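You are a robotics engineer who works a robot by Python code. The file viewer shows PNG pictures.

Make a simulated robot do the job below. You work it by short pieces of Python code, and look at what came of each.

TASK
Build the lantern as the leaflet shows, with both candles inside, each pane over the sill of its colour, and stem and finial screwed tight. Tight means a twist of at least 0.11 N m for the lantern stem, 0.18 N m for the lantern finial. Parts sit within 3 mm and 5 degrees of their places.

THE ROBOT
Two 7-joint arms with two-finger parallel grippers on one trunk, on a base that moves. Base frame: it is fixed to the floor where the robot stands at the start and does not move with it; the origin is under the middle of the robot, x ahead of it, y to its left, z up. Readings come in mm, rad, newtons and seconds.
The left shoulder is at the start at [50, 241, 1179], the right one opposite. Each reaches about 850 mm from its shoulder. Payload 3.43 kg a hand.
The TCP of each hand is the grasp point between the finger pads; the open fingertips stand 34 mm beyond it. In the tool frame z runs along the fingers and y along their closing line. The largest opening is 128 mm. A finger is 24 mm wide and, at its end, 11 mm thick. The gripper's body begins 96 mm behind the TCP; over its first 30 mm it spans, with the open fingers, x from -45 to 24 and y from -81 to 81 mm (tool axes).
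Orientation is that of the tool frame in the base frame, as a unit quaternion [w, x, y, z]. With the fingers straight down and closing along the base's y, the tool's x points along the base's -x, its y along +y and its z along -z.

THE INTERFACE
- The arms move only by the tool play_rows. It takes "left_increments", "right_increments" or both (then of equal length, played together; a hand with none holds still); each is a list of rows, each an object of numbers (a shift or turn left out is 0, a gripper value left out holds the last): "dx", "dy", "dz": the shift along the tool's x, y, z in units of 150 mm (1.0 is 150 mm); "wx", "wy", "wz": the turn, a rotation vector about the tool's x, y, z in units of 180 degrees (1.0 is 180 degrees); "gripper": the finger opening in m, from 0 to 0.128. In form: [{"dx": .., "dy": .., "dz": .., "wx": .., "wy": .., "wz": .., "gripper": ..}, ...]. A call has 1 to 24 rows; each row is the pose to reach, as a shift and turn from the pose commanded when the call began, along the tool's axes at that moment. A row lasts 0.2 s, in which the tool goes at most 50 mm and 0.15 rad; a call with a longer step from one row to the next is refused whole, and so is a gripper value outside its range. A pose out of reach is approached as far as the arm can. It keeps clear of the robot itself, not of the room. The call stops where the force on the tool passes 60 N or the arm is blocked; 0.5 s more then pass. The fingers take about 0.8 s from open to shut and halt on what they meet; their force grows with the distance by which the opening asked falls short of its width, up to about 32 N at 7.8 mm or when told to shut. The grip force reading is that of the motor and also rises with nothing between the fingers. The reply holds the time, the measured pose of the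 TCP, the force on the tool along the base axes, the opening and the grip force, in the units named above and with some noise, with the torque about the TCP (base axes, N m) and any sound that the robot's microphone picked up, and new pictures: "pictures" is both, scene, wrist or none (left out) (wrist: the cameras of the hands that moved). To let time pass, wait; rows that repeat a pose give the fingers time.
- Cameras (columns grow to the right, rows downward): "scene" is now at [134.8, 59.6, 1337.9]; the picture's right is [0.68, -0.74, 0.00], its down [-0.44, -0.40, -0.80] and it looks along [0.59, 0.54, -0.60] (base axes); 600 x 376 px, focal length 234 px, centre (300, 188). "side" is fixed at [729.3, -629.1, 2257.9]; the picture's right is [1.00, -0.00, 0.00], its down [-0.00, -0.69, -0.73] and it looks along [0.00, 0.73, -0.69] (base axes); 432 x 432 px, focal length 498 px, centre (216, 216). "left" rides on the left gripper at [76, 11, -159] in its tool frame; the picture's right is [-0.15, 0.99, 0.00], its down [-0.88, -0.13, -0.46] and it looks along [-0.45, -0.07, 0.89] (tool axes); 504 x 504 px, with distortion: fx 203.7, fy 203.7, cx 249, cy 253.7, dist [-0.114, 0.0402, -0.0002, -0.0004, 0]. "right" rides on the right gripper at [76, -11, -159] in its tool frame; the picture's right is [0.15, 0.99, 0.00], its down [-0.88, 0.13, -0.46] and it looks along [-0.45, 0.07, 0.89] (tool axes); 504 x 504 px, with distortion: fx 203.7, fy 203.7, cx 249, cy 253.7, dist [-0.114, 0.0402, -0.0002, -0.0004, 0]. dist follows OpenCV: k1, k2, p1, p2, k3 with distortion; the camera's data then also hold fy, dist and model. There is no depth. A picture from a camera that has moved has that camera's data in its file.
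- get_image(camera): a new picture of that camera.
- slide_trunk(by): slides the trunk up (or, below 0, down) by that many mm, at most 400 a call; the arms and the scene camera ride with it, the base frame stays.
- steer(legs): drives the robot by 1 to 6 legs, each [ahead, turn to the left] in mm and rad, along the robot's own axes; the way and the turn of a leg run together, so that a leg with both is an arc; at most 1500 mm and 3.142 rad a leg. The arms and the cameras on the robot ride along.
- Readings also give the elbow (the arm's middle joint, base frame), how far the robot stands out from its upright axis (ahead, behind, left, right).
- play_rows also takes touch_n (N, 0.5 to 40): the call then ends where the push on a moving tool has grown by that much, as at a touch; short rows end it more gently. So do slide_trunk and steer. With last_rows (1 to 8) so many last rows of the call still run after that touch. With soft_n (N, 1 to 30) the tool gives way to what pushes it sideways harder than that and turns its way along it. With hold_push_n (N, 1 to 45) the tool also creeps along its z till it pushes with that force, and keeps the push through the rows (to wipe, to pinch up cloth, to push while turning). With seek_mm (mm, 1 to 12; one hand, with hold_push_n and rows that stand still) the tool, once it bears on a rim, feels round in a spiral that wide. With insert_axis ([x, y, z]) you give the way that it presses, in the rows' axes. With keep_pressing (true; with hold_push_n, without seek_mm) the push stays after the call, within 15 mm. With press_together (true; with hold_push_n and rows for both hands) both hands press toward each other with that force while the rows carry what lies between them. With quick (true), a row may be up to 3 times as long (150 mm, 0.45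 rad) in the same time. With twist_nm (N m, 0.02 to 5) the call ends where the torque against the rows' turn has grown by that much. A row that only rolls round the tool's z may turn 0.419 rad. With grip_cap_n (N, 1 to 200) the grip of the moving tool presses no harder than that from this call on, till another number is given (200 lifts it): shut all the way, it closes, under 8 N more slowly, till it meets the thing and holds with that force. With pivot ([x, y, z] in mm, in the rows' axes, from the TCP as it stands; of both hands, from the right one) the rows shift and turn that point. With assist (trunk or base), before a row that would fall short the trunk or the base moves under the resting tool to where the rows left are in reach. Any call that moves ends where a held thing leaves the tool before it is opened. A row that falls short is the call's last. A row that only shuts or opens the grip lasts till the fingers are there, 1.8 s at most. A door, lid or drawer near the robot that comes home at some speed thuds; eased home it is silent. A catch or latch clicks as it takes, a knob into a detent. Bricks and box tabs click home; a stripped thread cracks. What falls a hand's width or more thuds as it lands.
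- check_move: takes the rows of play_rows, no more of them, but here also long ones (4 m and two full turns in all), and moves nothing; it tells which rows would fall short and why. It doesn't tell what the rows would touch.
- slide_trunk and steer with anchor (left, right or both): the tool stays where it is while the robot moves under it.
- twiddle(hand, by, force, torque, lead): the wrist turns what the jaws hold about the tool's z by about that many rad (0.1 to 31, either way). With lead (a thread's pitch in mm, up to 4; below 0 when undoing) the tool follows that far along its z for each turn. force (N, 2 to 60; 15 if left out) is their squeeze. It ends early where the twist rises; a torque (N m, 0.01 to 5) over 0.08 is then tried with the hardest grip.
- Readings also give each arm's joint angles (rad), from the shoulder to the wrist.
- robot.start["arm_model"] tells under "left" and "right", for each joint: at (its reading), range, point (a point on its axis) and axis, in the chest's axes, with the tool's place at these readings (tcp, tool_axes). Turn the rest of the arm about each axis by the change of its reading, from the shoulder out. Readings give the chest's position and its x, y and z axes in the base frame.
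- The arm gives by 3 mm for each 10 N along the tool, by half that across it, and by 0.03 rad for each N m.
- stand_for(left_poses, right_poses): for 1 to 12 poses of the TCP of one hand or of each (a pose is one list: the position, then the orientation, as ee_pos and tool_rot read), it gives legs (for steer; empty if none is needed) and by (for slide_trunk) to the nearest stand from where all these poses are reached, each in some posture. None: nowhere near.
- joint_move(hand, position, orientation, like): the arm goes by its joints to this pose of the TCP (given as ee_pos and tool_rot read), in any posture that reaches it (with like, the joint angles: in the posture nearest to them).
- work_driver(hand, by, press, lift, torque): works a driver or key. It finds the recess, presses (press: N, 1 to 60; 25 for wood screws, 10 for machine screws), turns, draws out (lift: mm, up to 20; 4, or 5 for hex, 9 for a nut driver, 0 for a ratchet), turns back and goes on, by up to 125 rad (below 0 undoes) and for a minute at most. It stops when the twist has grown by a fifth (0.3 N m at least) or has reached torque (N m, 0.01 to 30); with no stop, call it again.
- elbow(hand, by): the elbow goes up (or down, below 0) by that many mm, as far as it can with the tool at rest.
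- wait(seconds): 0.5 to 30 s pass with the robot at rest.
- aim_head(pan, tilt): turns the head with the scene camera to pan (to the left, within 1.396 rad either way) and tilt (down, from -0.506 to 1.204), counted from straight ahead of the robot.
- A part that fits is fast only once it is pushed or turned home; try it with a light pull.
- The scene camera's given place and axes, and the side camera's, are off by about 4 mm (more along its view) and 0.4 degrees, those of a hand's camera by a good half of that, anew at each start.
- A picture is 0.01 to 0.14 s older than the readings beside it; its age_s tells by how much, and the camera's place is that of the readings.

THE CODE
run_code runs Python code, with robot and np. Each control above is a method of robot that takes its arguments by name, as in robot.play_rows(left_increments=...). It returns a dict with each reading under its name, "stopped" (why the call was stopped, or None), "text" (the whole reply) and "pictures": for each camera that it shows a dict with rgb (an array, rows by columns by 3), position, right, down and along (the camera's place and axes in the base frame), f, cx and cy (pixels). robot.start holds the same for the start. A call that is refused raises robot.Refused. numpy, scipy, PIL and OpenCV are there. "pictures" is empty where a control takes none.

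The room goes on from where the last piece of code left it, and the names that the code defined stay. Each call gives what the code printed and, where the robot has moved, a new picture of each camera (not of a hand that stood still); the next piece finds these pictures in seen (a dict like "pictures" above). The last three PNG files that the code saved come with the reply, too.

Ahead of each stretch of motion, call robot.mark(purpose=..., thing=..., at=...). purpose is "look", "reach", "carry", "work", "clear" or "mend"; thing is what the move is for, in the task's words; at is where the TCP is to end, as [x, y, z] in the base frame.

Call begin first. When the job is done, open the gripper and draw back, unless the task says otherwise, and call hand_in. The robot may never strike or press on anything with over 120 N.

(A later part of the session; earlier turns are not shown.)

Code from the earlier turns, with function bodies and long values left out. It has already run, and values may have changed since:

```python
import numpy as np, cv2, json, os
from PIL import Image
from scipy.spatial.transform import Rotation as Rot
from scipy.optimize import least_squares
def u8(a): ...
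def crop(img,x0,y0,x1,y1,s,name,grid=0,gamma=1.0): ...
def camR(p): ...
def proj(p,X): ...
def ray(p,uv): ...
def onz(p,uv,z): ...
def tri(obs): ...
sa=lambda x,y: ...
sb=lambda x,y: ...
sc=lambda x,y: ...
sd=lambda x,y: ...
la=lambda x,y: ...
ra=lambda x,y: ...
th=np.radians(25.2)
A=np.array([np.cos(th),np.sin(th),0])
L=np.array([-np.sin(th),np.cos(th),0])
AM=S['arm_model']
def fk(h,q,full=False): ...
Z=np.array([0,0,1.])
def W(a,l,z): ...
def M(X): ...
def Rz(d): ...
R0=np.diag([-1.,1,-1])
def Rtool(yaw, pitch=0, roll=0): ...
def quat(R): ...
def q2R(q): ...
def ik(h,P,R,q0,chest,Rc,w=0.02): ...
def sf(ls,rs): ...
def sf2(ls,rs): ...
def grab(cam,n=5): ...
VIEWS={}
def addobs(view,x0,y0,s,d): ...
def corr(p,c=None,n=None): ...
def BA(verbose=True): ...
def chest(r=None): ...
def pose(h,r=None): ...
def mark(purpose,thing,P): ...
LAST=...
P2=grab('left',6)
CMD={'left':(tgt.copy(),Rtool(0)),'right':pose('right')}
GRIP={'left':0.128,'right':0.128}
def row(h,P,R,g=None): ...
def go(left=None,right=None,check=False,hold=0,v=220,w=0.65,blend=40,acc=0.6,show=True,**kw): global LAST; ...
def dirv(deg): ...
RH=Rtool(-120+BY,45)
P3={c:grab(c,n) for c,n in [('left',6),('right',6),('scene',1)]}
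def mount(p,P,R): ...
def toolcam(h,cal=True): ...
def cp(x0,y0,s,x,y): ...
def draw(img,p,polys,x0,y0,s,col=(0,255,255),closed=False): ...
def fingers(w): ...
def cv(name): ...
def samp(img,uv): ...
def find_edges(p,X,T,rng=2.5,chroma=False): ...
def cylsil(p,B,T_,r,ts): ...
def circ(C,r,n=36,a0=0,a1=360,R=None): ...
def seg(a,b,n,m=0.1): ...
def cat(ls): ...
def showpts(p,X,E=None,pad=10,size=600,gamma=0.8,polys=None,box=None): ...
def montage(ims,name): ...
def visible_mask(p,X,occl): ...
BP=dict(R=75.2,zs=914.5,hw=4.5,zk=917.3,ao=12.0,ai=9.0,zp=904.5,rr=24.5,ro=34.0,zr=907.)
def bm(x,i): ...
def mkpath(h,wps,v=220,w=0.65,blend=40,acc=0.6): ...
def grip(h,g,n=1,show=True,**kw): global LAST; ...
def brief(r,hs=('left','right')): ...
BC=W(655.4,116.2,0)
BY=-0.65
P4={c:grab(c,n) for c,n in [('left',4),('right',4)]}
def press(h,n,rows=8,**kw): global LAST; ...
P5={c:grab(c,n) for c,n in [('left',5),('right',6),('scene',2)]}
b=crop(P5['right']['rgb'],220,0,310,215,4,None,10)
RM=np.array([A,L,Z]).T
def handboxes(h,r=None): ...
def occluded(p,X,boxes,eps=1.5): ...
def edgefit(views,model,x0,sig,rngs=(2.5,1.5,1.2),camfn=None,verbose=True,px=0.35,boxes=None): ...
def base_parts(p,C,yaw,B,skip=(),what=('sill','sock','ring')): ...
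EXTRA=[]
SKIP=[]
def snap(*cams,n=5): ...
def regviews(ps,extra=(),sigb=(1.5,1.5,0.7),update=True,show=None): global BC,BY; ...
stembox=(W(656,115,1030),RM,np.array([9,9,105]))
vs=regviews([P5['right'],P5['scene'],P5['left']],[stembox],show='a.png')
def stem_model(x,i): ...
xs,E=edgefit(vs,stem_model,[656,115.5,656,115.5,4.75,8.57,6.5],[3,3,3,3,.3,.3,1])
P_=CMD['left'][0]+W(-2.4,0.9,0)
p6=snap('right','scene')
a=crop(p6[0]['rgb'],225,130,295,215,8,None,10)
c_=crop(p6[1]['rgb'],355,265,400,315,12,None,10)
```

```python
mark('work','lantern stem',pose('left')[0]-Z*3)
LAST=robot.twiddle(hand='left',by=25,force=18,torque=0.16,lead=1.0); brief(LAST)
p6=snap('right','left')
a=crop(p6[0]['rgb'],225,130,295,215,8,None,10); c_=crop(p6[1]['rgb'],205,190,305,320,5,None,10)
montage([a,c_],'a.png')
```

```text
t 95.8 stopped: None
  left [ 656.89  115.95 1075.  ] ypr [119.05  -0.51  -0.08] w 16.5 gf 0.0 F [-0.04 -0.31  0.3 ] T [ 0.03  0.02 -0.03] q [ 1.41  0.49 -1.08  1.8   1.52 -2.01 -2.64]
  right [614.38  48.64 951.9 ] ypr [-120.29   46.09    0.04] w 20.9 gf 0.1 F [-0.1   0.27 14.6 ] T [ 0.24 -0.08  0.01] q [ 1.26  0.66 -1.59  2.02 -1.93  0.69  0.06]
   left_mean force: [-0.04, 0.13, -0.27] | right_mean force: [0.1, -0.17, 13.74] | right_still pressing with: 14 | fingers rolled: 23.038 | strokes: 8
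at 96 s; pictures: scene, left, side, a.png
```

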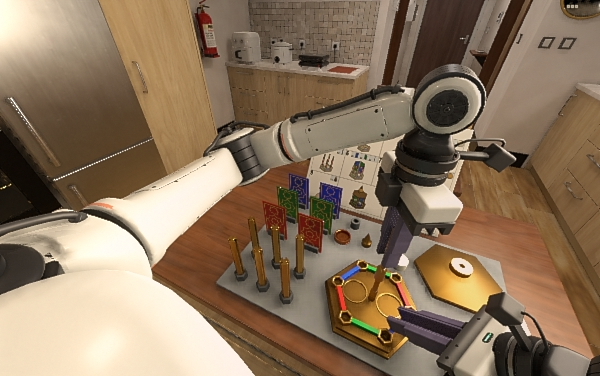

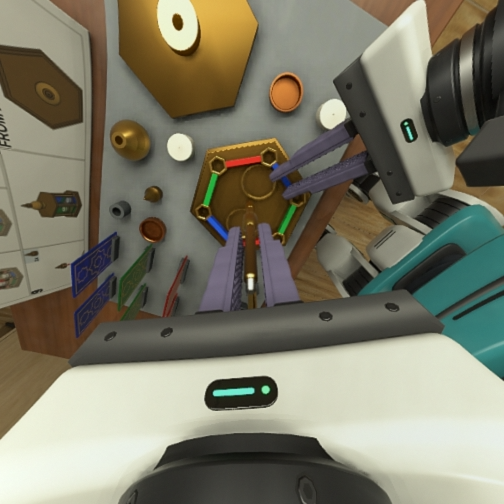

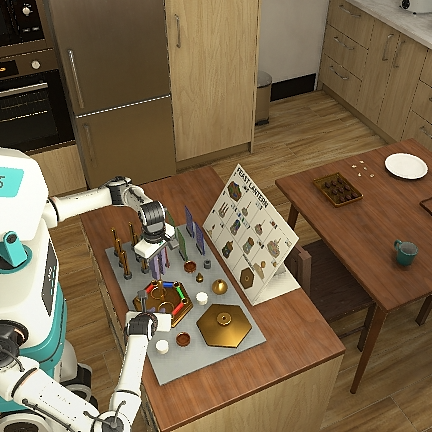

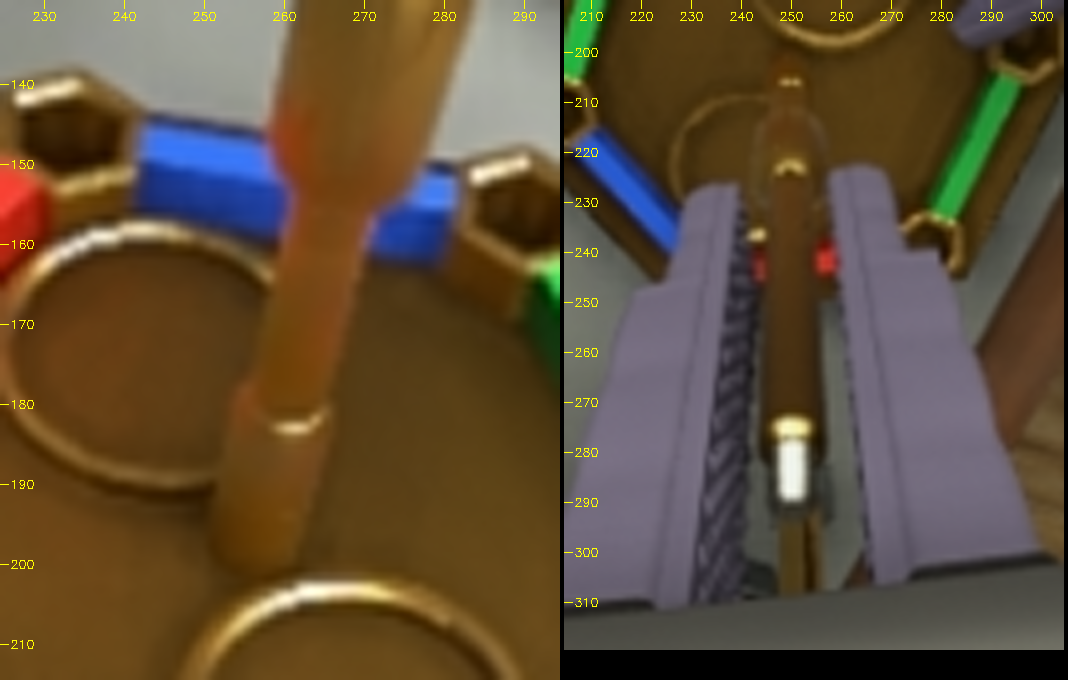

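```python
print([k for k in LAST if not k.startswith(('left_','right_'))])
print(LAST['text'][-420:])
LAST=robot.twiddle(hand='left',by=14,force=18,torque=0.16,lead=1.0); brief(LAST)
p7=snap('right','left')
a=crop(p7[0]['rgb'],225,130,295,215,8,None,10); c_=crop(p7[1]['rgb'],205,190,305,320,5,None,10)
montage([a,c_],'a.png')
```

```text
['stopped', 'text', 't', 'trunk travel left (down, up)', 'robot x, y, heading', 'stands out', 'chest position', 'chest axes', 'head pan, tilt', 'fingers rolled', 'strokes', 'pictures']
oint angles: [1.257, 0.656, -1.592, 2.021, -1.934, 0.686, 0.063]
right_elbow: [488.1, -161.8, 1145.2]
trunk travel left (down, up): [-396.0, 5.0]
robot x, y, heading: [135.5, 206.1, 0.148]
stands out: [499.0, 280.0, 438.0, 472.0]
chest position: [135.8, 206.2, 1224.9]
chest axes: [[0.99, 0.1412, 0.0009], [-0.1412, 0.99, 0.0001], [-0.0009, -0.0003, 1.0]]
head pan, tilt: [0.744, 0.642]
fingers rolled: 23.038
strokes: 8
t 127.7 stopped: the twist at the wrist rose to the torque asked for
  left [ 655.05  117.69 1076.5 ] ypr [-76.49   0.36  -0.05] w 17.6 gf 0.0 F [ 0.05 -0.36  0.  ] T [ 0.   -0.01  0.  ] q [ 1.39  0.49 -1.06  1.81  1.51 -2.02  0.23]
  right [614.38  48.64 951.9 ] ypr [-120.29   46.09    0.04] w 20.9 gf 0.0 F [ 0.13  0.05 14.5 ] T [ 0.23 -0.11  0.  ] q [ 1.26  0.66 -1.59  2.02 -1.93  0.69  0.06]
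   left_mean force: [-0.03, -0.53, -0.48] | right_mean force: [0.01, -0.09, 13.7] | right_still pressing with: 14 | fingers rolled: 3.194 | strokes: 4 | stopped: the twist at the wrist rose to the torque asked for
at 128 s; pictures: scene, left, side, a.png
```

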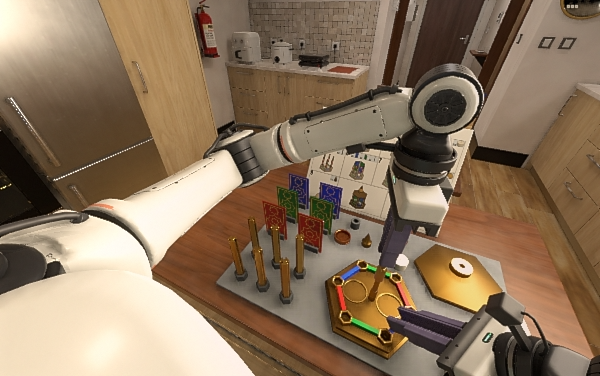

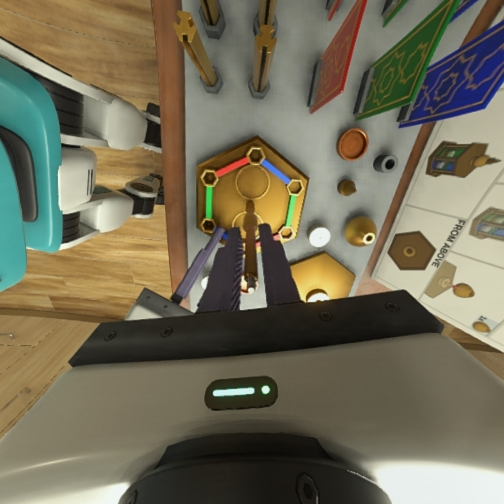

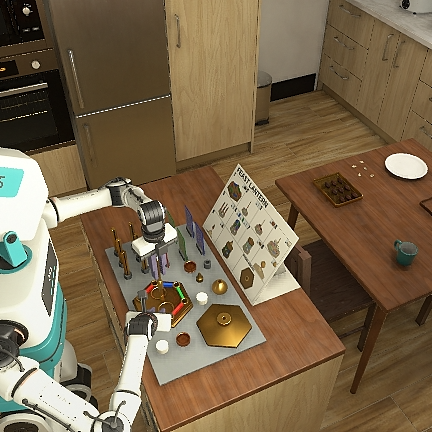

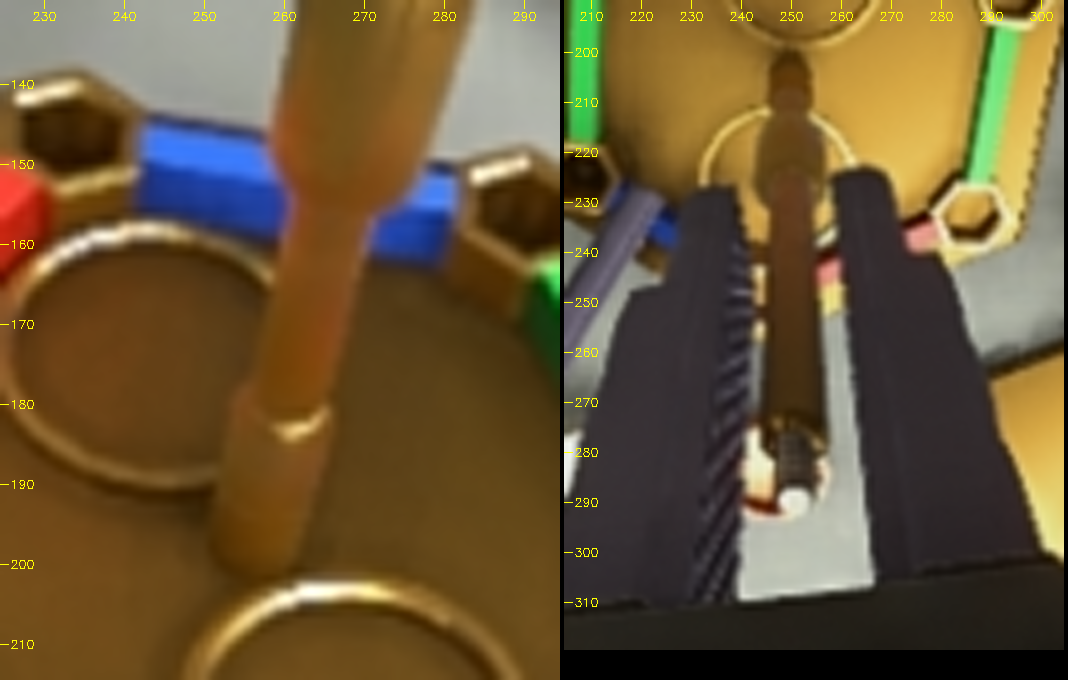

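```python
CMD['left']=(pose('left')[0],Rtool(-76.5)); GRIP['left']=0.0176
print('elbow',M(np.array(LAST['left_elbow'])))
for c_ in P3: P3[c_]['boxes']=[]
vr7,vl7=regviews(p7,[(W(655.4,116.1,1020),RM,np.array([9,9,112]))])
vl6,=regviews([p6[1]],[(W(655.4,116.1,1020),RM,np.array([9,9,112]))],sigb=(.2,.2,.1),update=False)
P4['left']['boxes']=[]; vl4,=regviews([P4['left']],sigb=(.2,.2,.1),update=False)
def azim(p,C): d=p['position']-C; return np.degrees(np.arctan2(d@L,d@A))
def cyl_outline(p,C,r,z0,z1,ri=None,n=20,bottom=True):
    az=azim(p,C); C=C*[1,1,0]; hd=np.linalg.norm((p['position']-C)[:2]); ls=[]
    if hd<r+15: ls.append(circ(C+Z*z1,r,2*n))
    else:
        ls.append(circ(C+Z*z1,r,n,az+95,az+265))
        if bottom: ls.append(circ(C+Z*z0,r,n,az-75,az+75))
    if ri: ls.append(circ(C+Z*z1,ri,n))
    return cat(ls)
def fitcyl(vs,x0,sig,ri=False,name=None,**kw):
    c0=W(x0[0],x0[1],0)
    def md(x,i):
        p=vs[i]; C=W(x[0],x[1],0); az=azim(p,c0); hd=np.linalg.norm((p['position']-c0)[:2]); ls=[]
        if hd<x0[2]+15: ls.append(circ(C+Z*x[4],x[2],40))
        else: ls+= [circ(C+Z*x[4],x[2],20,az+95,az+265),circ(C+Z*x[3],x[2],20,az-75,az+75)]
        if ri: ls.append(circ(C+Z*x[4],x[5],20,az+100,az+260))
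        return cat(ls)
    x,E=edgefit(vs,md,x0,sig,rngs=(2,1.3,1.0),**kw)
    return x,[showpts(vs[i],md(x,i)[0],E[i],pad=5,size=220) for i in range(len(vs))]
ims=[]
x1,im=fitcyl([vl4,vl7,vl6,vr7,cv('right3'),cv('scene3')],[801.4,224.4,21.7,887.5,901,19.5],[2,2,1,2,2,1],True); ims.append(im)
x2,im=fitcyl([vl4,vl6,vs[2],cv('left3'),cv('scene1'),cv('right1')],[662.6,-43.4,21.7,887.5,901,19.5],[2,2,1,2,2,1],True); ims.append(im)
x3,im=fitcyl([vl4,vl7,vl6,vr7,cv('right3'),cv('scene3')],[780.7,73.9,18.3,887.5,909.7],[2,2,1,2,2]); ims.append(im)
x4,im=fitcyl([cv('left2'),cv('right1'),cv('left1')],[593.1,-42.9,18.3,887.5,909.7],[2,2,1,2,2]); ims.append(im)
def grid(ims,name,sz=230):
    rows=[np.hstack([np.pad(i[:sz,:sz],((0,sz-min(sz,i.shape[0])),(0,sz-min(sz,i.shape[1])),(0,0))) for i in r]) for r in ims]
    Wd=max(r.shape[1] for r in rows); Image.fromarray(np.vstack([np.pad(r,((0,0),(0,Wd-r.shape[1]),(0,0))) for r in rows])).save(name)
grid(ims,'a.png')
```

```text
elbow [ 636.32  387.66 1183.  ]
fit [656.02 117.33  -0.75] +- [0.65 0.64 0.14] n/med [(114, 0.24), (115, 0.13)]
  view shifts [[0.3, -0.1, 0.4, 0.1, 0.2, -0.3], [-0.7, -0.1, 1.0, -0.1, -0.7, 0.1]]
fit [656.06 117.24  -0.74] +- [0.2  0.2  0.09] n/med [(88, 0.25)]
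  view shifts [[0.1, 1.2, 1.5, -1.3, 0.0, 0.1]]
fit [655.95 117.26  -0.75] +- [0.2  0.2  0.09] n/med [(81, 0.19)]
  view shifts [[1.5, 0.9, 0.9, -1.0, 1.0, 0.6]]
fit [802.18 223.51  20.42 887.21 899.72  20.21] +- [0.18 0.16 0.15 0.39 0.29 0.21] n/med [(59, 0.35), (55, 0.26), (54, 0.18), (43, 0.26), (53, 0.13), (60, 0.27)]
fit [663.72 -43.47  20.2  884.24 900.43  19.98] +- [0.12 0.18 0.16 0.46 0.32 0.19] n/med [(48, 0.25), (57, 0.26), (47, 0.28), (58, 0.26), (58, 0.25), (53, 0.14)]
fit [781.56  74.25  18.25 888.19 909.95] +- [0.2  0.15 0.19 0.56 0.39] n/med [(30, 0.11), (39, 0.23), (31, 0.13), (37, 0.15), (36, 0.18), (37, 0.14)]
fit [593.8  -42.54  18.89 888.87 909.76] +- [0.27 0.56 0.36 0.85 0.76] n/med [(29, 0.14), (29, 0.12), (38, 0.02)]
at 128 s; pictures: a.png
```

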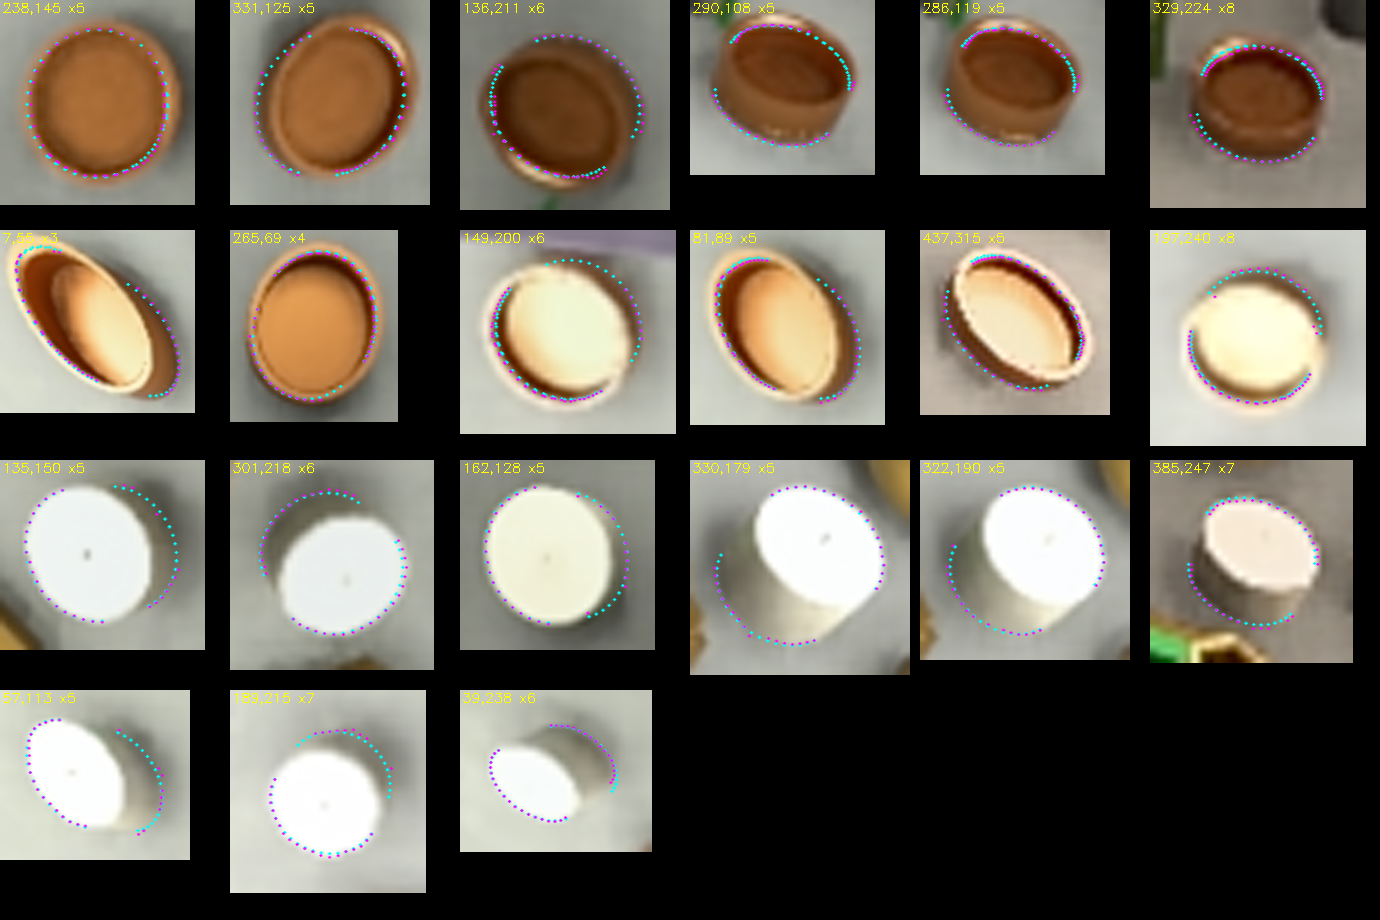

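```python
def ridge(p,X,T,rng=1.8):
    uv=proj(p,X); t=proj(p,X+T*0.5)-proj(p,X-T*0.5); t/=np.linalg.norm(t,axis=1,keepdims=True)
    n=np.stack([-t[:,1],t[:,0]],1); ss=np.arange(-rng-1.5,rng+1.51,0.125)
    pr=samp(p['rgb'],uv[:,None,:]+n[:,None,:]*ss[None,:,None]).mean(2); g=2*pr[:,12:-12]-pr[:,:-24]-pr[:,24:]; i=g.argmax(1)
    return uv+n*ss[12:-12][i][:,None],n,np.clip(g.max(1)/25,0,1)*(i>0)*(i<g.shape[1]-1)
_fe=find_edges; find_edges=ridge
P4['right']['boxes']=[]
vr4,=regviews([dict(P4['right'],boxes=handboxes('right'))],sigb=(.2,.2,.1),update=False) if False else (None,)
find_edges=_fe
vr4,=regviews([dict(P4['right'],boxes=handboxes('right'))],sigb=(.05,.05,.05),update=False)
vv=[vr4,vl4,vl7]+regviews([dict(P3['left'],boxes=[]),dict(P2,boxes=[]),dict(P3['scene'],boxes=[])],sigb=(.05,.05,.05),update=False)
find_edges=ridge
def rm(x,i): return cat([circ(BC+dirv(BY+90+x[3])*x[0]*s+Z*x[2],x[1],40) for s in(1,-1)])
xr,E=edgefit(vv,rm,[34,24.5,908,0],[2,2,3,2],rngs=(1.8,1.2,1.0))
find_edges=_fe
montage([showpts(vv[i],rm(xr,i)[0],E[i],pad=5,size=500) for i in (0,1,3)],'a.png')
def jac(h,q):
    P,Q,pts,ax=fk(h,q,True); return P,Q,pts,np.vstack([np.cross(ax,P-pts).T/1000,ax.T])
def emul(h,wps,q=None,start=None,N=30,**kw):
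    c,Rc=chest(); q=np.array(LAST[h+'_joint angles'] if q is None else q,float); rng=np.array(AM[h]['range'])
    sv=CMD[h]
    if start is not None: CMD[h]=start
    f,dur=mkpath(h,wps,**kw); CMD[h]=sv; out=[]
    for u in np.linspace(0,1,N+1)[1:]:
        P,R,_=f(u); Pl=Rc.T@(P-c); Rl=Rc.T@R
        for it in range(12):
            p,Q,pts,J=jac(h,q); e=np.concatenate([(Pl-p)/1000,Rot.from_matrix(Rl@Q.T).as_rotvec()])
            free=np.ones(7)
            for k in range(3):
                Jf=J*free; dq=Jf.T@np.linalg.solve(Jf@Jf.T+1e-5*np.eye(6),e)
                bad=((q+dq>rng[:,1])|(q+dq<rng[:,0]))&(free>0)
                if not bad.any(): break
                free[bad]=0
            q=np.clip(q+dq,rng[:,0],rng[:,1])
        p,Q,pts,J=jac(h,q); out.append((q.copy(),M(c+Rc@pts[3]),M(c+Rc@pts[5]),np.linalg.norm(Pl-p)))
    return out
o=emul('left',[(W(861,207.5,1168),)],q=[2.32,0.8,-2.03,1.36,2.04,-1.79,0.79],start=(W(775,300,1210),Rtool(0))); print(o[-1][0],'real 2.05 .41 -1.99 .8 2.03 -1.73 .63')
o=emul('left',[(W(860.8,204.5,1120),),(W(655.6,116.6,1120),),(W(655.6,116.6,1099),)],q=[1.92,0.49,-2.05,1.01,2.,-1.49,0.73],start=(W(860.8,204.5,1058),Rtool(0))); print(o[-1][0],'real 2.18 .51 -1.98 1.78 2.08 -1.4 1.41')
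o=emul('right',[(W(615.6,49.6,977.5),RH)],q=[1.91,0.02,-1.17,1.65,-1.17,1.93,-1.36],start=(W(514,85,1210),Rtool(-17))); print(o[-1][0],'real 1.33 .64 -1.57 2.04 -1.87 .75 .1')
```

```text
fit [656.02 117.32  -0.75] +- [0.05 0.05 0.05] n/med [(131, 0.25)]
  view shifts [[-0.9, -0.8, 0.1, 0.7, -0.8, -0.2]]
fit [656.02 117.32  -0.73] +- [0.05 0.05 0.05] n/med [(130, 0.13), (145, 0.12), (130, 0.15)]
  view shifts [[0.8, 0.1, 0.5, -0.7, 0.4, 0.8], [0.8, 0.1, -0.0, -0.2, 0.7, 0.5], [-0.2, -0.5, 0.7, 0.9, -0.4, 0.3]]
fit [ 35.9   25.11 909.73   0.17] +- [0.1  0.07 0.19 0.13] n/med [(66, 0.32), (51, 0.08), (56, 0.14), (75, 0.13), (79, 0.23), (72, 0.16)]
[ 2.05  0.4  -2.01  0.8   2.05 -1.71  0.63] real 2.05 .41 -1.99 .8 2.03 -1.73 .63
[ 2.18  0.52 -1.99  1.79  2.07 -1.39  1.41] real 2.18 .51 -1.98 1.78 2.08 -1.4 1.41
[ 1.14  0.63 -1.36  2.04 -1.92  0.89  0.02] real 1.33 .64 -1.57 2.04 -1.87 .75 .1
at 128 s; pictures: a.png
```

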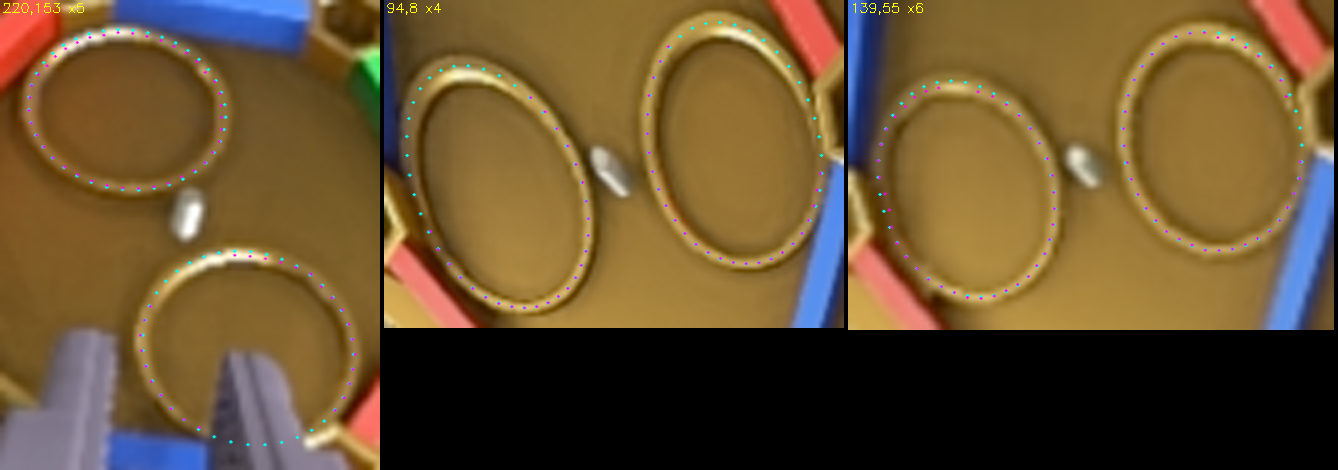

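```python
def vtcp(v):
    tc=toolcam(v['cam']); R=camR(v).T@camR(tc); P=v['position']-R@tc['position']; return P,R
def ypr(R): return Rot.from_matrix(Rz(np.degrees(th)).T@R@R0.T).as_euler('ZYX',degrees=True)
for v in (vr7,vl7,vl6):
    P,R=vtcp(v); print(v['cam'],M(P),ypr(R),'reading',M(pose(v['cam'],v['r'])[0]),ypr(pose(v['cam'],v['r'])[1]))
RL=Rtool(-90.7,-15); RR=Rtool(-90.7,40)
def tcpL(C,zlow):  # contact line 5 mm from the finger's middle, toward the camera side; zlow: lowest fingertip corner
    corner=RL@np.array([12,0,34.]); P=C*[1,1,0]-(RL@np.array([5,0,34.]))*[1,1,0]; P[2]=zlow-corner[2]; return P
def tcpR(C,zlow):
    corner=RR@np.array([-12,0,34.]); P=C*[1,1,0]-(RR@np.array([-9,0,34.]))*[1,1,0]; P[2]=zlow-corner[2]; return P
cup1=W(802.2,223.9,0); cup2=W(663.5,-43.3,0); can1=W(781.6,74.3,0); can2=W(593.8,-42.5,0)
gL=tcpL(cup1,893); gR=tcpR(cup2,893.5); print(M(gL),M(gR))
P_=CMD['left'][0]
lw=[(P_+dirv(103.5)*45,None),(gL+Z*135,RL,0.060),(gL+Z*35,RL)]
rw=[(CMD['right'][0]+Z*28+dirv(-120)*6,None),(gR+Z*50,RR,0.058),(gR+Z*28,RR)]
for h,wp in(('left',lw),('right',rw)):
    for o in emul(h,wp,N=8): print(h,*o)
go(left=lw,right=rw,check=True)
```

```text
right [612.42  48.26 951.45] [-120.18   46.18    0.03] reading [614.38  48.64 951.9 ] [-120.29   46.09    0.04]
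left [ 656.45  116.96 1075.94] [-76.35   0.32  -0.07] reading [ 655.05  117.69 1076.5 ] [-76.49   0.36  -0.05]
left [ 655.44  117.59 1075.37] [119.07  -0.73  -0.15] reading [ 656.89  115.95 1075.  ] [119.05  -0.51  -0.08]
[802.25 227.87 928.95] [663.32 -58.26 927.26]
left [ 1.39  0.54 -1.07  1.86  1.53 -2.01  0.24] [ 632.2   401.5  1186.44] [ 652.28  129.33 1312.48] 1.3923737144427707e-13
left [ 1.37  0.64 -1.04  1.91  1.56 -2.01  0.19] [ 624.4   432.68 1184.61] [ 656.04  162.08 1311.64] 2.6812987050722663e-13
left [ 1.34  0.74 -1.    1.84  1.52 -1.93 -0.08] [ 612.68  463.56 1180.02] [ 695.7   204.23 1307.38] 1.302446348448666e-13
left [ 1.31  0.8  -0.96  1.68  1.5  -1.85 -0.38] [ 604.71  480.12 1177.48] [ 747.47  246.   1300.64] 2.1268859807002749e-13
left [ 1.28  0.82 -0.94  1.51  1.5  -1.77 -0.65] [ 600.57  486.49 1172.48] [ 792.68  283.93 1283.95] 3.639754730461873e-13
left [ 1.2   0.83 -0.96  1.48  1.46 -1.68 -0.71] [ 595.22  489.54 1156.03] [ 803.03  289.01 1239.49] 1.8198773652309366e-13
left [ 1.14  0.83 -0.98  1.48  1.43 -1.6  -0.73] [ 589.96  492.02 1142.53] [ 803.03  289.01 1203.76] 1.1718571004216928e-13
left [ 1.12  0.83 -0.98  1.48  1.42 -1.58 -0.74] [ 588.31  492.42 1138.15] [ 803.03  289.01 1191.85] 1.7053025658242404e-13
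right [ 1.28  0.65 -1.58  2.03 -1.92  0.72  0.08] [ 374.73 -353.23 1151.43] [ 529.14  -96.51 1126.35] 1.2789769243681803e-13
right [ 1.32  0.68 -1.57  2.03 -1.82  0.74  0.02] [ 369.19 -360.82 1163.36] [ 533.11 -109.61 1143.47] 1.1240283029363507e-13
right [ 1.36  0.69 -1.58  1.94 -1.57  0.76 -0.3 ] [ 369.22 -363.15 1173.62] [ 557.66 -130.21 1149.  ] 1.4286150405157443e-13
right [ 1.37  0.69 -1.55  1.79 -1.33  0.86 -0.65] [ 371.15 -362.18 1175.85] [ 591.13 -158.62 1152.37] 1.0244609654977903e-13
right [ 1.37  0.65 -1.51  1.63 -1.18  1.02 -0.92] [ 378.9  -355.88 1174.33] [ 625.24 -184.66 1155.06] 2.3418285618500074e-13
right [ 1.37  0.61 -1.49  1.49 -1.12  1.15 -1.11] [ 390.03 -346.36 1173.45] [ 651.46 -199.01 1155.66] 1.214175959108492e-13
right [ 1.35  0.59 -1.49  1.41 -1.1   1.18 -1.19] [ 392.79 -342.59 1168.  ] [ 661.49 -209.96 1143.73] 1.8542306677744433e-13
right [ 1.34  0.59 -1.49  1.41 -1.11  1.17 -1.2 ] [ 392.77 -341.7  1164.48] [ 661.49 -209.96 1136.03] 1.9328852131274408e-13
check 11 rows: every row is in reach
at 128 s; pictures: scene, side
```

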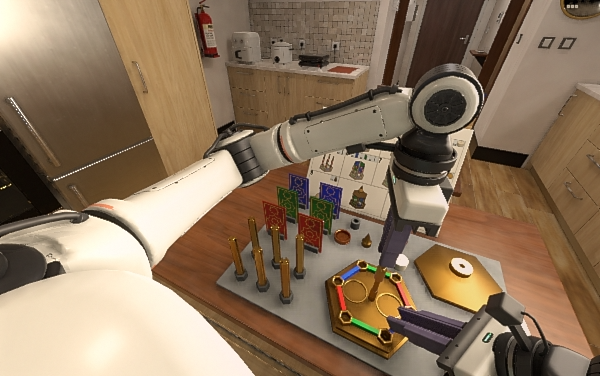

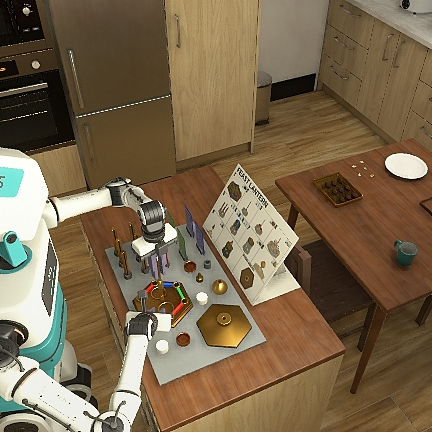

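```python
mark('reach','the two candle cups',gL)
go(left=lw,right=rw,v=200,blend=25)
print('cmd',M(CMD['left'][0]),M(CMD['right'][0]))
pl,pr=snap('left','right',n=4)
def overlay_grasp(p,gP,gRot,w,C,size=520,pad=14):
    polys=[np.array(f_)@gRot.T+gP for f_ in fingers(w)]
    return polys
vl,vr=corr(pl),corr(pr)
def cupfit(v,C,z0=887.3,h=13.0,r=22.4,ri=20.1,sig=2.5,verbose=2):
    az=azim(v,C)
    def md(x,i):
        c_=W(x[0],x[1],0); return cat([circ(c_+Z*(z0+h),ri,24,az+90,az+270),circ(c_+Z*(z0+h),ri,12,az-80,az+80),circ(c_+Z*(z0+0.7),r-0.3,16,az-70,az+70)])
    x,E=edgefit([v],md,M(C)[:2],[sig,sig],rngs=(2,1.3,1),verbose=verbose)
    return W(x[0],x[1],0),showpts(v,md(x,0)[0],E[0],pad=22,size=560)
c1,a=cupfit(vl,cup1); c2,b=cupfit(vr,cup2); montage([a,b],'a.png')
for v in(vl,vr): P,R=vtcp(v); print(M(P),ypr(R))
```

```text
t 130.4 stopped: None
  left [803.5  227.65 964.2 ] ypr [-90.08 -14.82   0.03] w 60.2 gf 0.2 F [-0.4   0.08 -0.2 ] T [-0.01  0.   -0.02] q [ 1.28  0.88 -1.23  1.48  1.54 -1.47 -0.72]
  right [662.  -61.3 946.1] ypr [-90.88  40.06  -0.26] w 57.7 gf 0.1 F [ 0.04  0.31 -0.3 ] T [-0.01  0.    0.02] q [ 1.29  0.59 -1.45  1.4  -1.15  1.19 -1.2 ]
cmd [802.25 227.87 963.95] [663.32 -58.26 955.26]
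fit [802.37 223.96] +- [0.25 0.3 ] n/med [(30, 0.24)]
fit [663.76 -42.01] +- [0.21 0.19] n/med [(50, 0.26)]
[803.43 227.48 965.23] [-90.22 -14.71  -0.02]
[660.9  -58.82 947.38] [-90.88  40.09  -0.18]
at 130 s; pictures: scene, right, left, side, a.png
```

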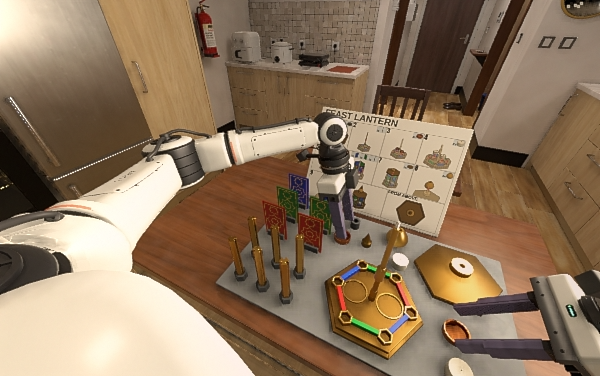

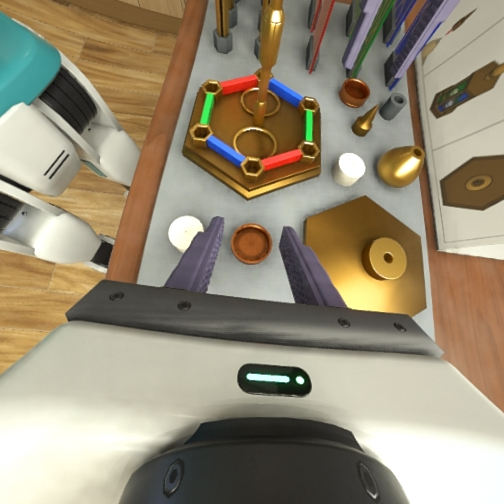

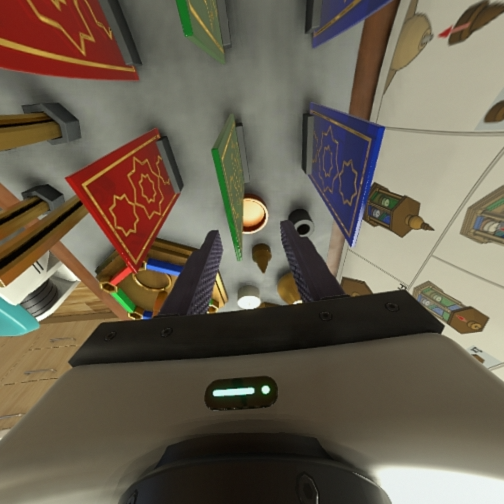

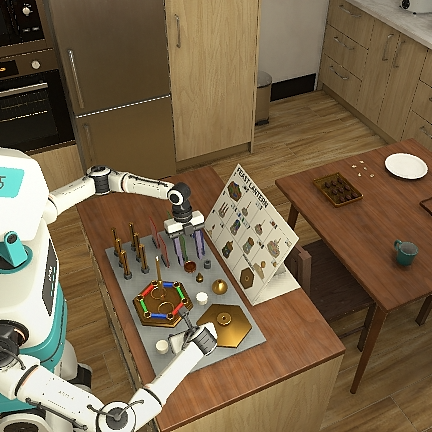

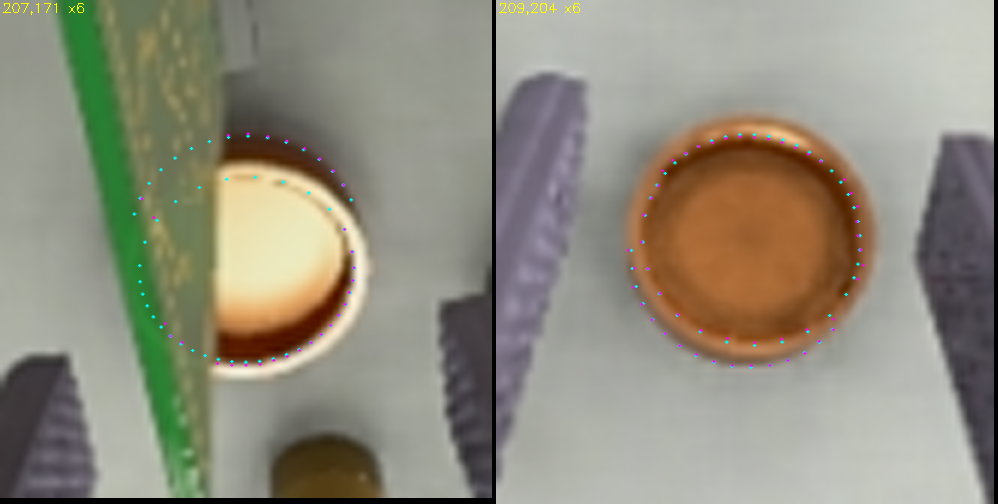

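```python
VIEWS['left8']=pl; VIEWS['right8']=pr
def sync(v,zmix=0.5):
    h=v['cam']; P,R=vtcp(v); P=P.copy(); P[2]=(1-zmix)*P[2]+zmix*pose(h)[0][2]; CMD[h]=(P,R)
sync(vl); sync(vr)
gL=tcpL(c1,893); gR=tcpR(c2,893.5)
go(left=[(gL+Z*18,RL),(gL,RL)],right=[(gR+Z*10,RR),(gR,RR)],v=60,blend=6,acc=0.3)
def grip2(gl,gr,**kw):
    global LAST
    LAST=robot.play_rows(left_increments=[dict(gripper=gl)],right_increments=[dict(gripper=gr)],**kw); GRIP.update(left=gl,right=gr); brief(LAST)
grip2(0.039,0.039)
```

```text
t 132.6 stopped: None
  left [803.01 227.55 927.8 ] ypr [-90.67 -14.67   0.14] w 60.2 gf 0.0 F [ 0.95 -0.34 -0.3 ] T [-0.01 -0.    0.02] q [ 1.21  0.87 -1.24  1.46  1.51 -1.4  -0.74]
  right [663.84 -59.51 927.2 ] ypr [-90.88  40.06  -0.26] w 57.7 gf 0.1 F [0.27 0.1  0.7 ] T [ 0.04  0.01 -0.02] q [ 1.26  0.57 -1.46  1.37 -1.16  1.17 -1.23]
t 133.1 stopped: None
  left [803.31 227.96 927.9 ] ypr [-90.7  -14.87  -0.41] w 43.9 gf 15.8 F [ 0.42 -0.53 -0.1 ] T [-0.02  0.01  0.02] q [ 1.21  0.87 -1.24  1.45  1.52 -1.4  -0.75]
  right [663.88 -59.2  927.6 ] ypr [-90.79  39.55   0.1 ] w 43.9 gf 17.6 F [0.3  0.63 0.1 ] T [-0.01  0.    0.01] q [ 1.26  0.58 -1.46  1.38 -1.17  1.16 -1.22]
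   left_mean force: [0.22, 0.34, -0.34] | right_mean force: [0.07, 0.0, 0.57]
at 133 s; pictures: scene, right, left, side
```

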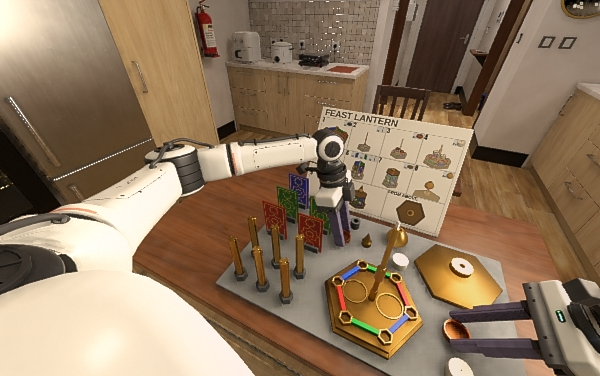

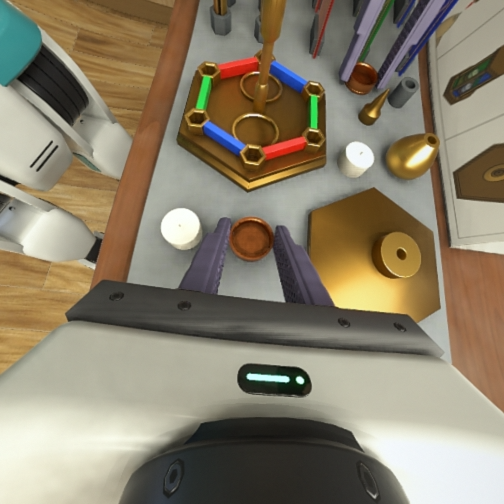

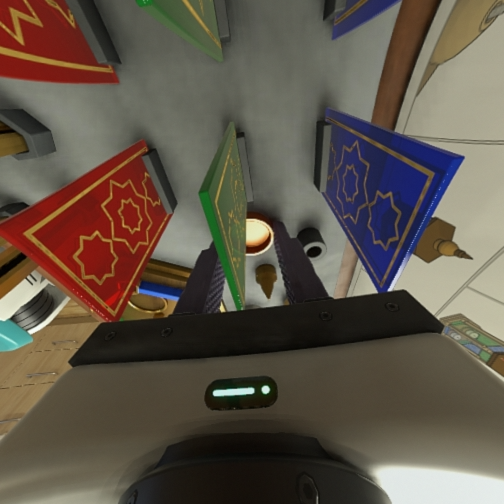

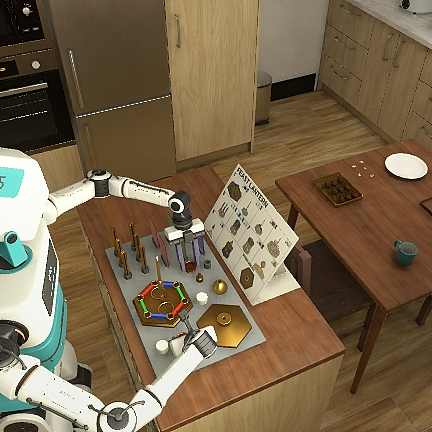

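```python
def seat(s): return BC+dirv(BY+90)*36*s
dL=seat(1)-c1; dR=seat(-1)-c2
pL=CMD['left'][0].copy(); pR=CMD['right'][0].copy()
lw=[(pL+Z*48,None),(pL+dL+Z*48+L*6,None),(pL+dL+Z*31,None)]
rw=[(pR+Z*48,None),(pR+dR+Z*48,None),(pR+dR+Z*31,None)]
print(emul('left',lw,N=8)[-1])
mark('carry','the two candle cups',pL+dL+Z*18.5)
go(left=lw,right=rw,v=150,blend=[20,12])
STEMBOX=lambda:[(BC+Z*1020,RM,np.array([7.5,7.5,112])),(BC+Z*995,RM,np.array([9.5,9.5,22]))]
def cupbox(C,z,h=13,r=22): return (C*[1,1,0]+Z*(z+h/2),RM,np.array([r,r,h/2+1]))
ps=snap('left','right','scene',n=4)
vl,vr,vsn=regviews(ps,STEMBOX()+[cupbox(seat(1),918),cupbox(seat(-1),918)])
ims=[]
for v,s in((vl,1),(vr,-1),(vsn,1)):
    C,im=cupfit(v,seat(s),z0=918.3); print(s,'offset',M(C-seat(s))); ims.append(im)
for v in(vl,vr): P,R=vtcp(v); print(M(P),ypr(R))
montage(ims,'a.png')
```

```text
(array([ 1.21,  0.9 , -1.26,  2.04,  1.43, -1.43, -0.19]), array([ 585.08,  508.59, 1157.05]), array([ 657.32,  218.42, 1187.89]), np.float64(3.26540580689313e-13))
t 135.8 stopped: None
  left [657.67 159.89 962.8 ] ypr [-90.7  -14.87  -0.41] w 43.9 gf 18.9 F [-0.19  0.31  0.1 ] T [ 0.02 -0.03  0.01] q [ 1.21  0.91 -1.26  2.04  1.45 -1.44 -0.2 ]
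  right [655.9   63.58 956.7 ] ypr [-90.77  40.09   0.22] w 43.8 gf 19.2 F [ 0.39  0.59 -0.4 ] T [-0.02 -0.    0.03] q [ 1.33  0.38 -1.51  1.5  -1.26  1.03 -0.9 ]
fit [655.59 117.48  -0.62] +- [0.57 0.56 0.13] n/med [(68, 0.31), (81, 0.23), (83, 0.13)]
  view shifts [[0.2, -0.4, 1.6, 0.4, 0.1, -0.1], [-0.5, -0.1, 0.7, -0.0, -0.4, -0.1], [-0.3, -0.4, 0.5, 0.7, -0.6, 0.2]]
fit [655.56 154.12] +- [0.26 0.28] n/med [(24, 0.16)]
1 offset [-0.41  0.65  0.  ]
fit [655.1   81.25] +- [0.28 0.18] n/med [(35, 0.18)]
-1 offset [-0.1  -0.23  0.  ]
fit [655.86 155.93] +- [1.33 0.61] n/med [(7, 0.13)]
1 offset [-0.12  2.46  0.  ]
[655.95 160.11 962.17] [-90.61 -14.84  -0.44]
[654.15  64.39 956.72] [-90.59  40.15   0.23]
at 136 s; pictures: scene, right, left, side, a.png
```

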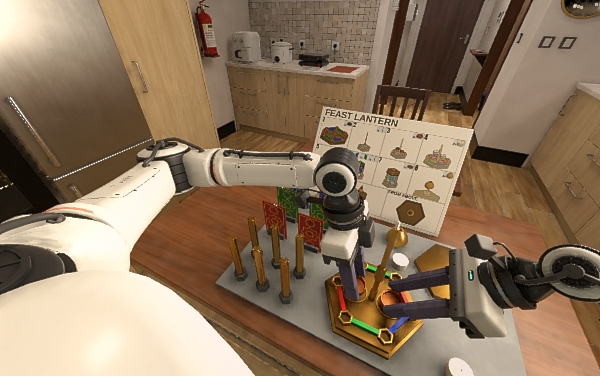

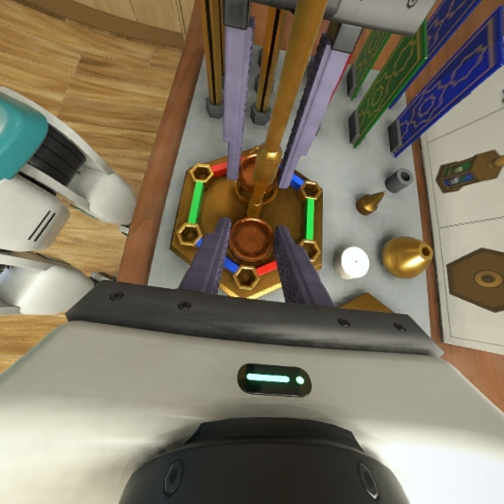

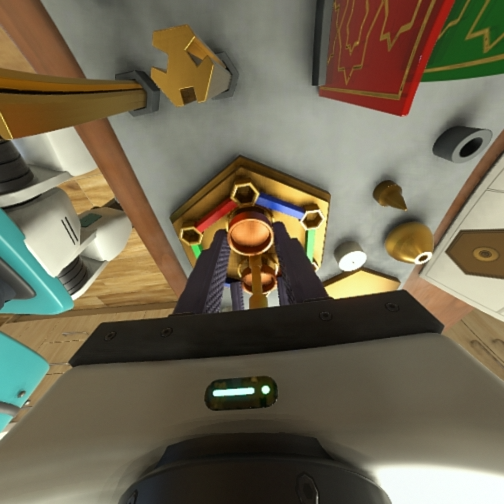

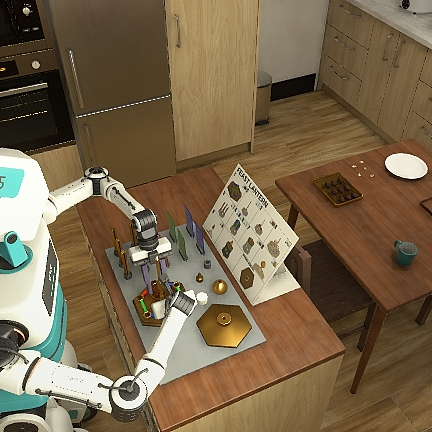

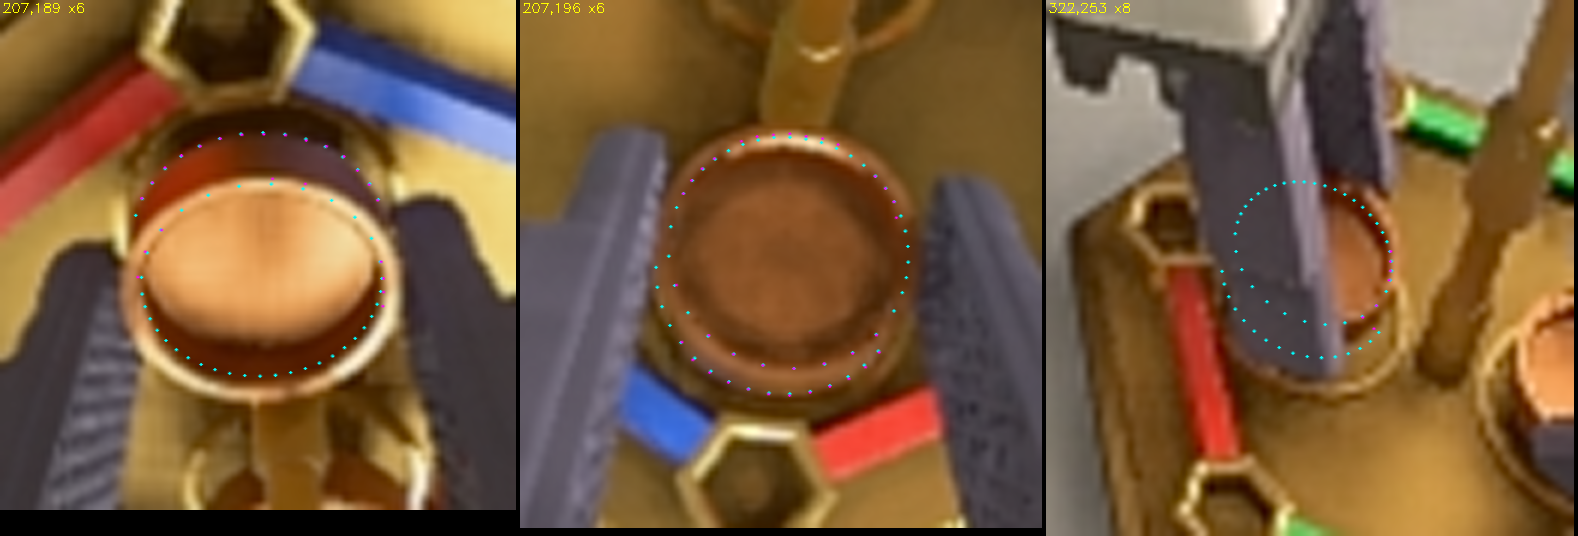

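```python
VIEWS['left9']=ps[0]; V9=vl
pL=CMD['left'][0]+W(0.2,-2.5,0); pR=CMD['right'][0]+W(0.1,0.2,0)
go(left=[(pL-Z*4,None),(pL-Z*16.5,None)],right=[(pR-Z*3,None),(pR-Z*11.5,None)],v=25,blend=2,acc=0.2,touch_n=3,hold=2)
ps=snap('left','right',n=3)
montage([crop(ps[0]['rgb'],190,175,315,290,5,None),crop(ps[1]['rgb'],190,150,315,290,5,None)],'a.png')
```

```text
t 137.3 stopped: stopped in row 5 (left hand): the force on the tool changed by as much as was asked; the commanded pose now lies on the row's line, as far along as the tool got
  left [654.87 155.58 949.4 ] ypr [-90.7  -14.87  -0.41] w 43.9 gf 18.8 F [ 0.75  0.64 -0.1 ] T [-0.05 -0.02 -0.01] q [ 1.2   0.9  -1.29  2.04  1.41 -1.4  -0.19]
  right [656.22  64.98 948.9 ] ypr [-90.77  40.09   0.22] w 43.8 gf 18.8 F [ 0.22  0.23 -0.4 ] T [-0.02 -0.04 -0.06] q [ 1.31  0.38 -1.52  1.49 -1.27  1.02 -0.91]
   stopped in row 5 (left hand): the force on the tool changed by as much as was asked; the commanded pose now lies on the row's line, as far along as the tool got
at 137 s; pictures: scene, right, left, side, a.png
```

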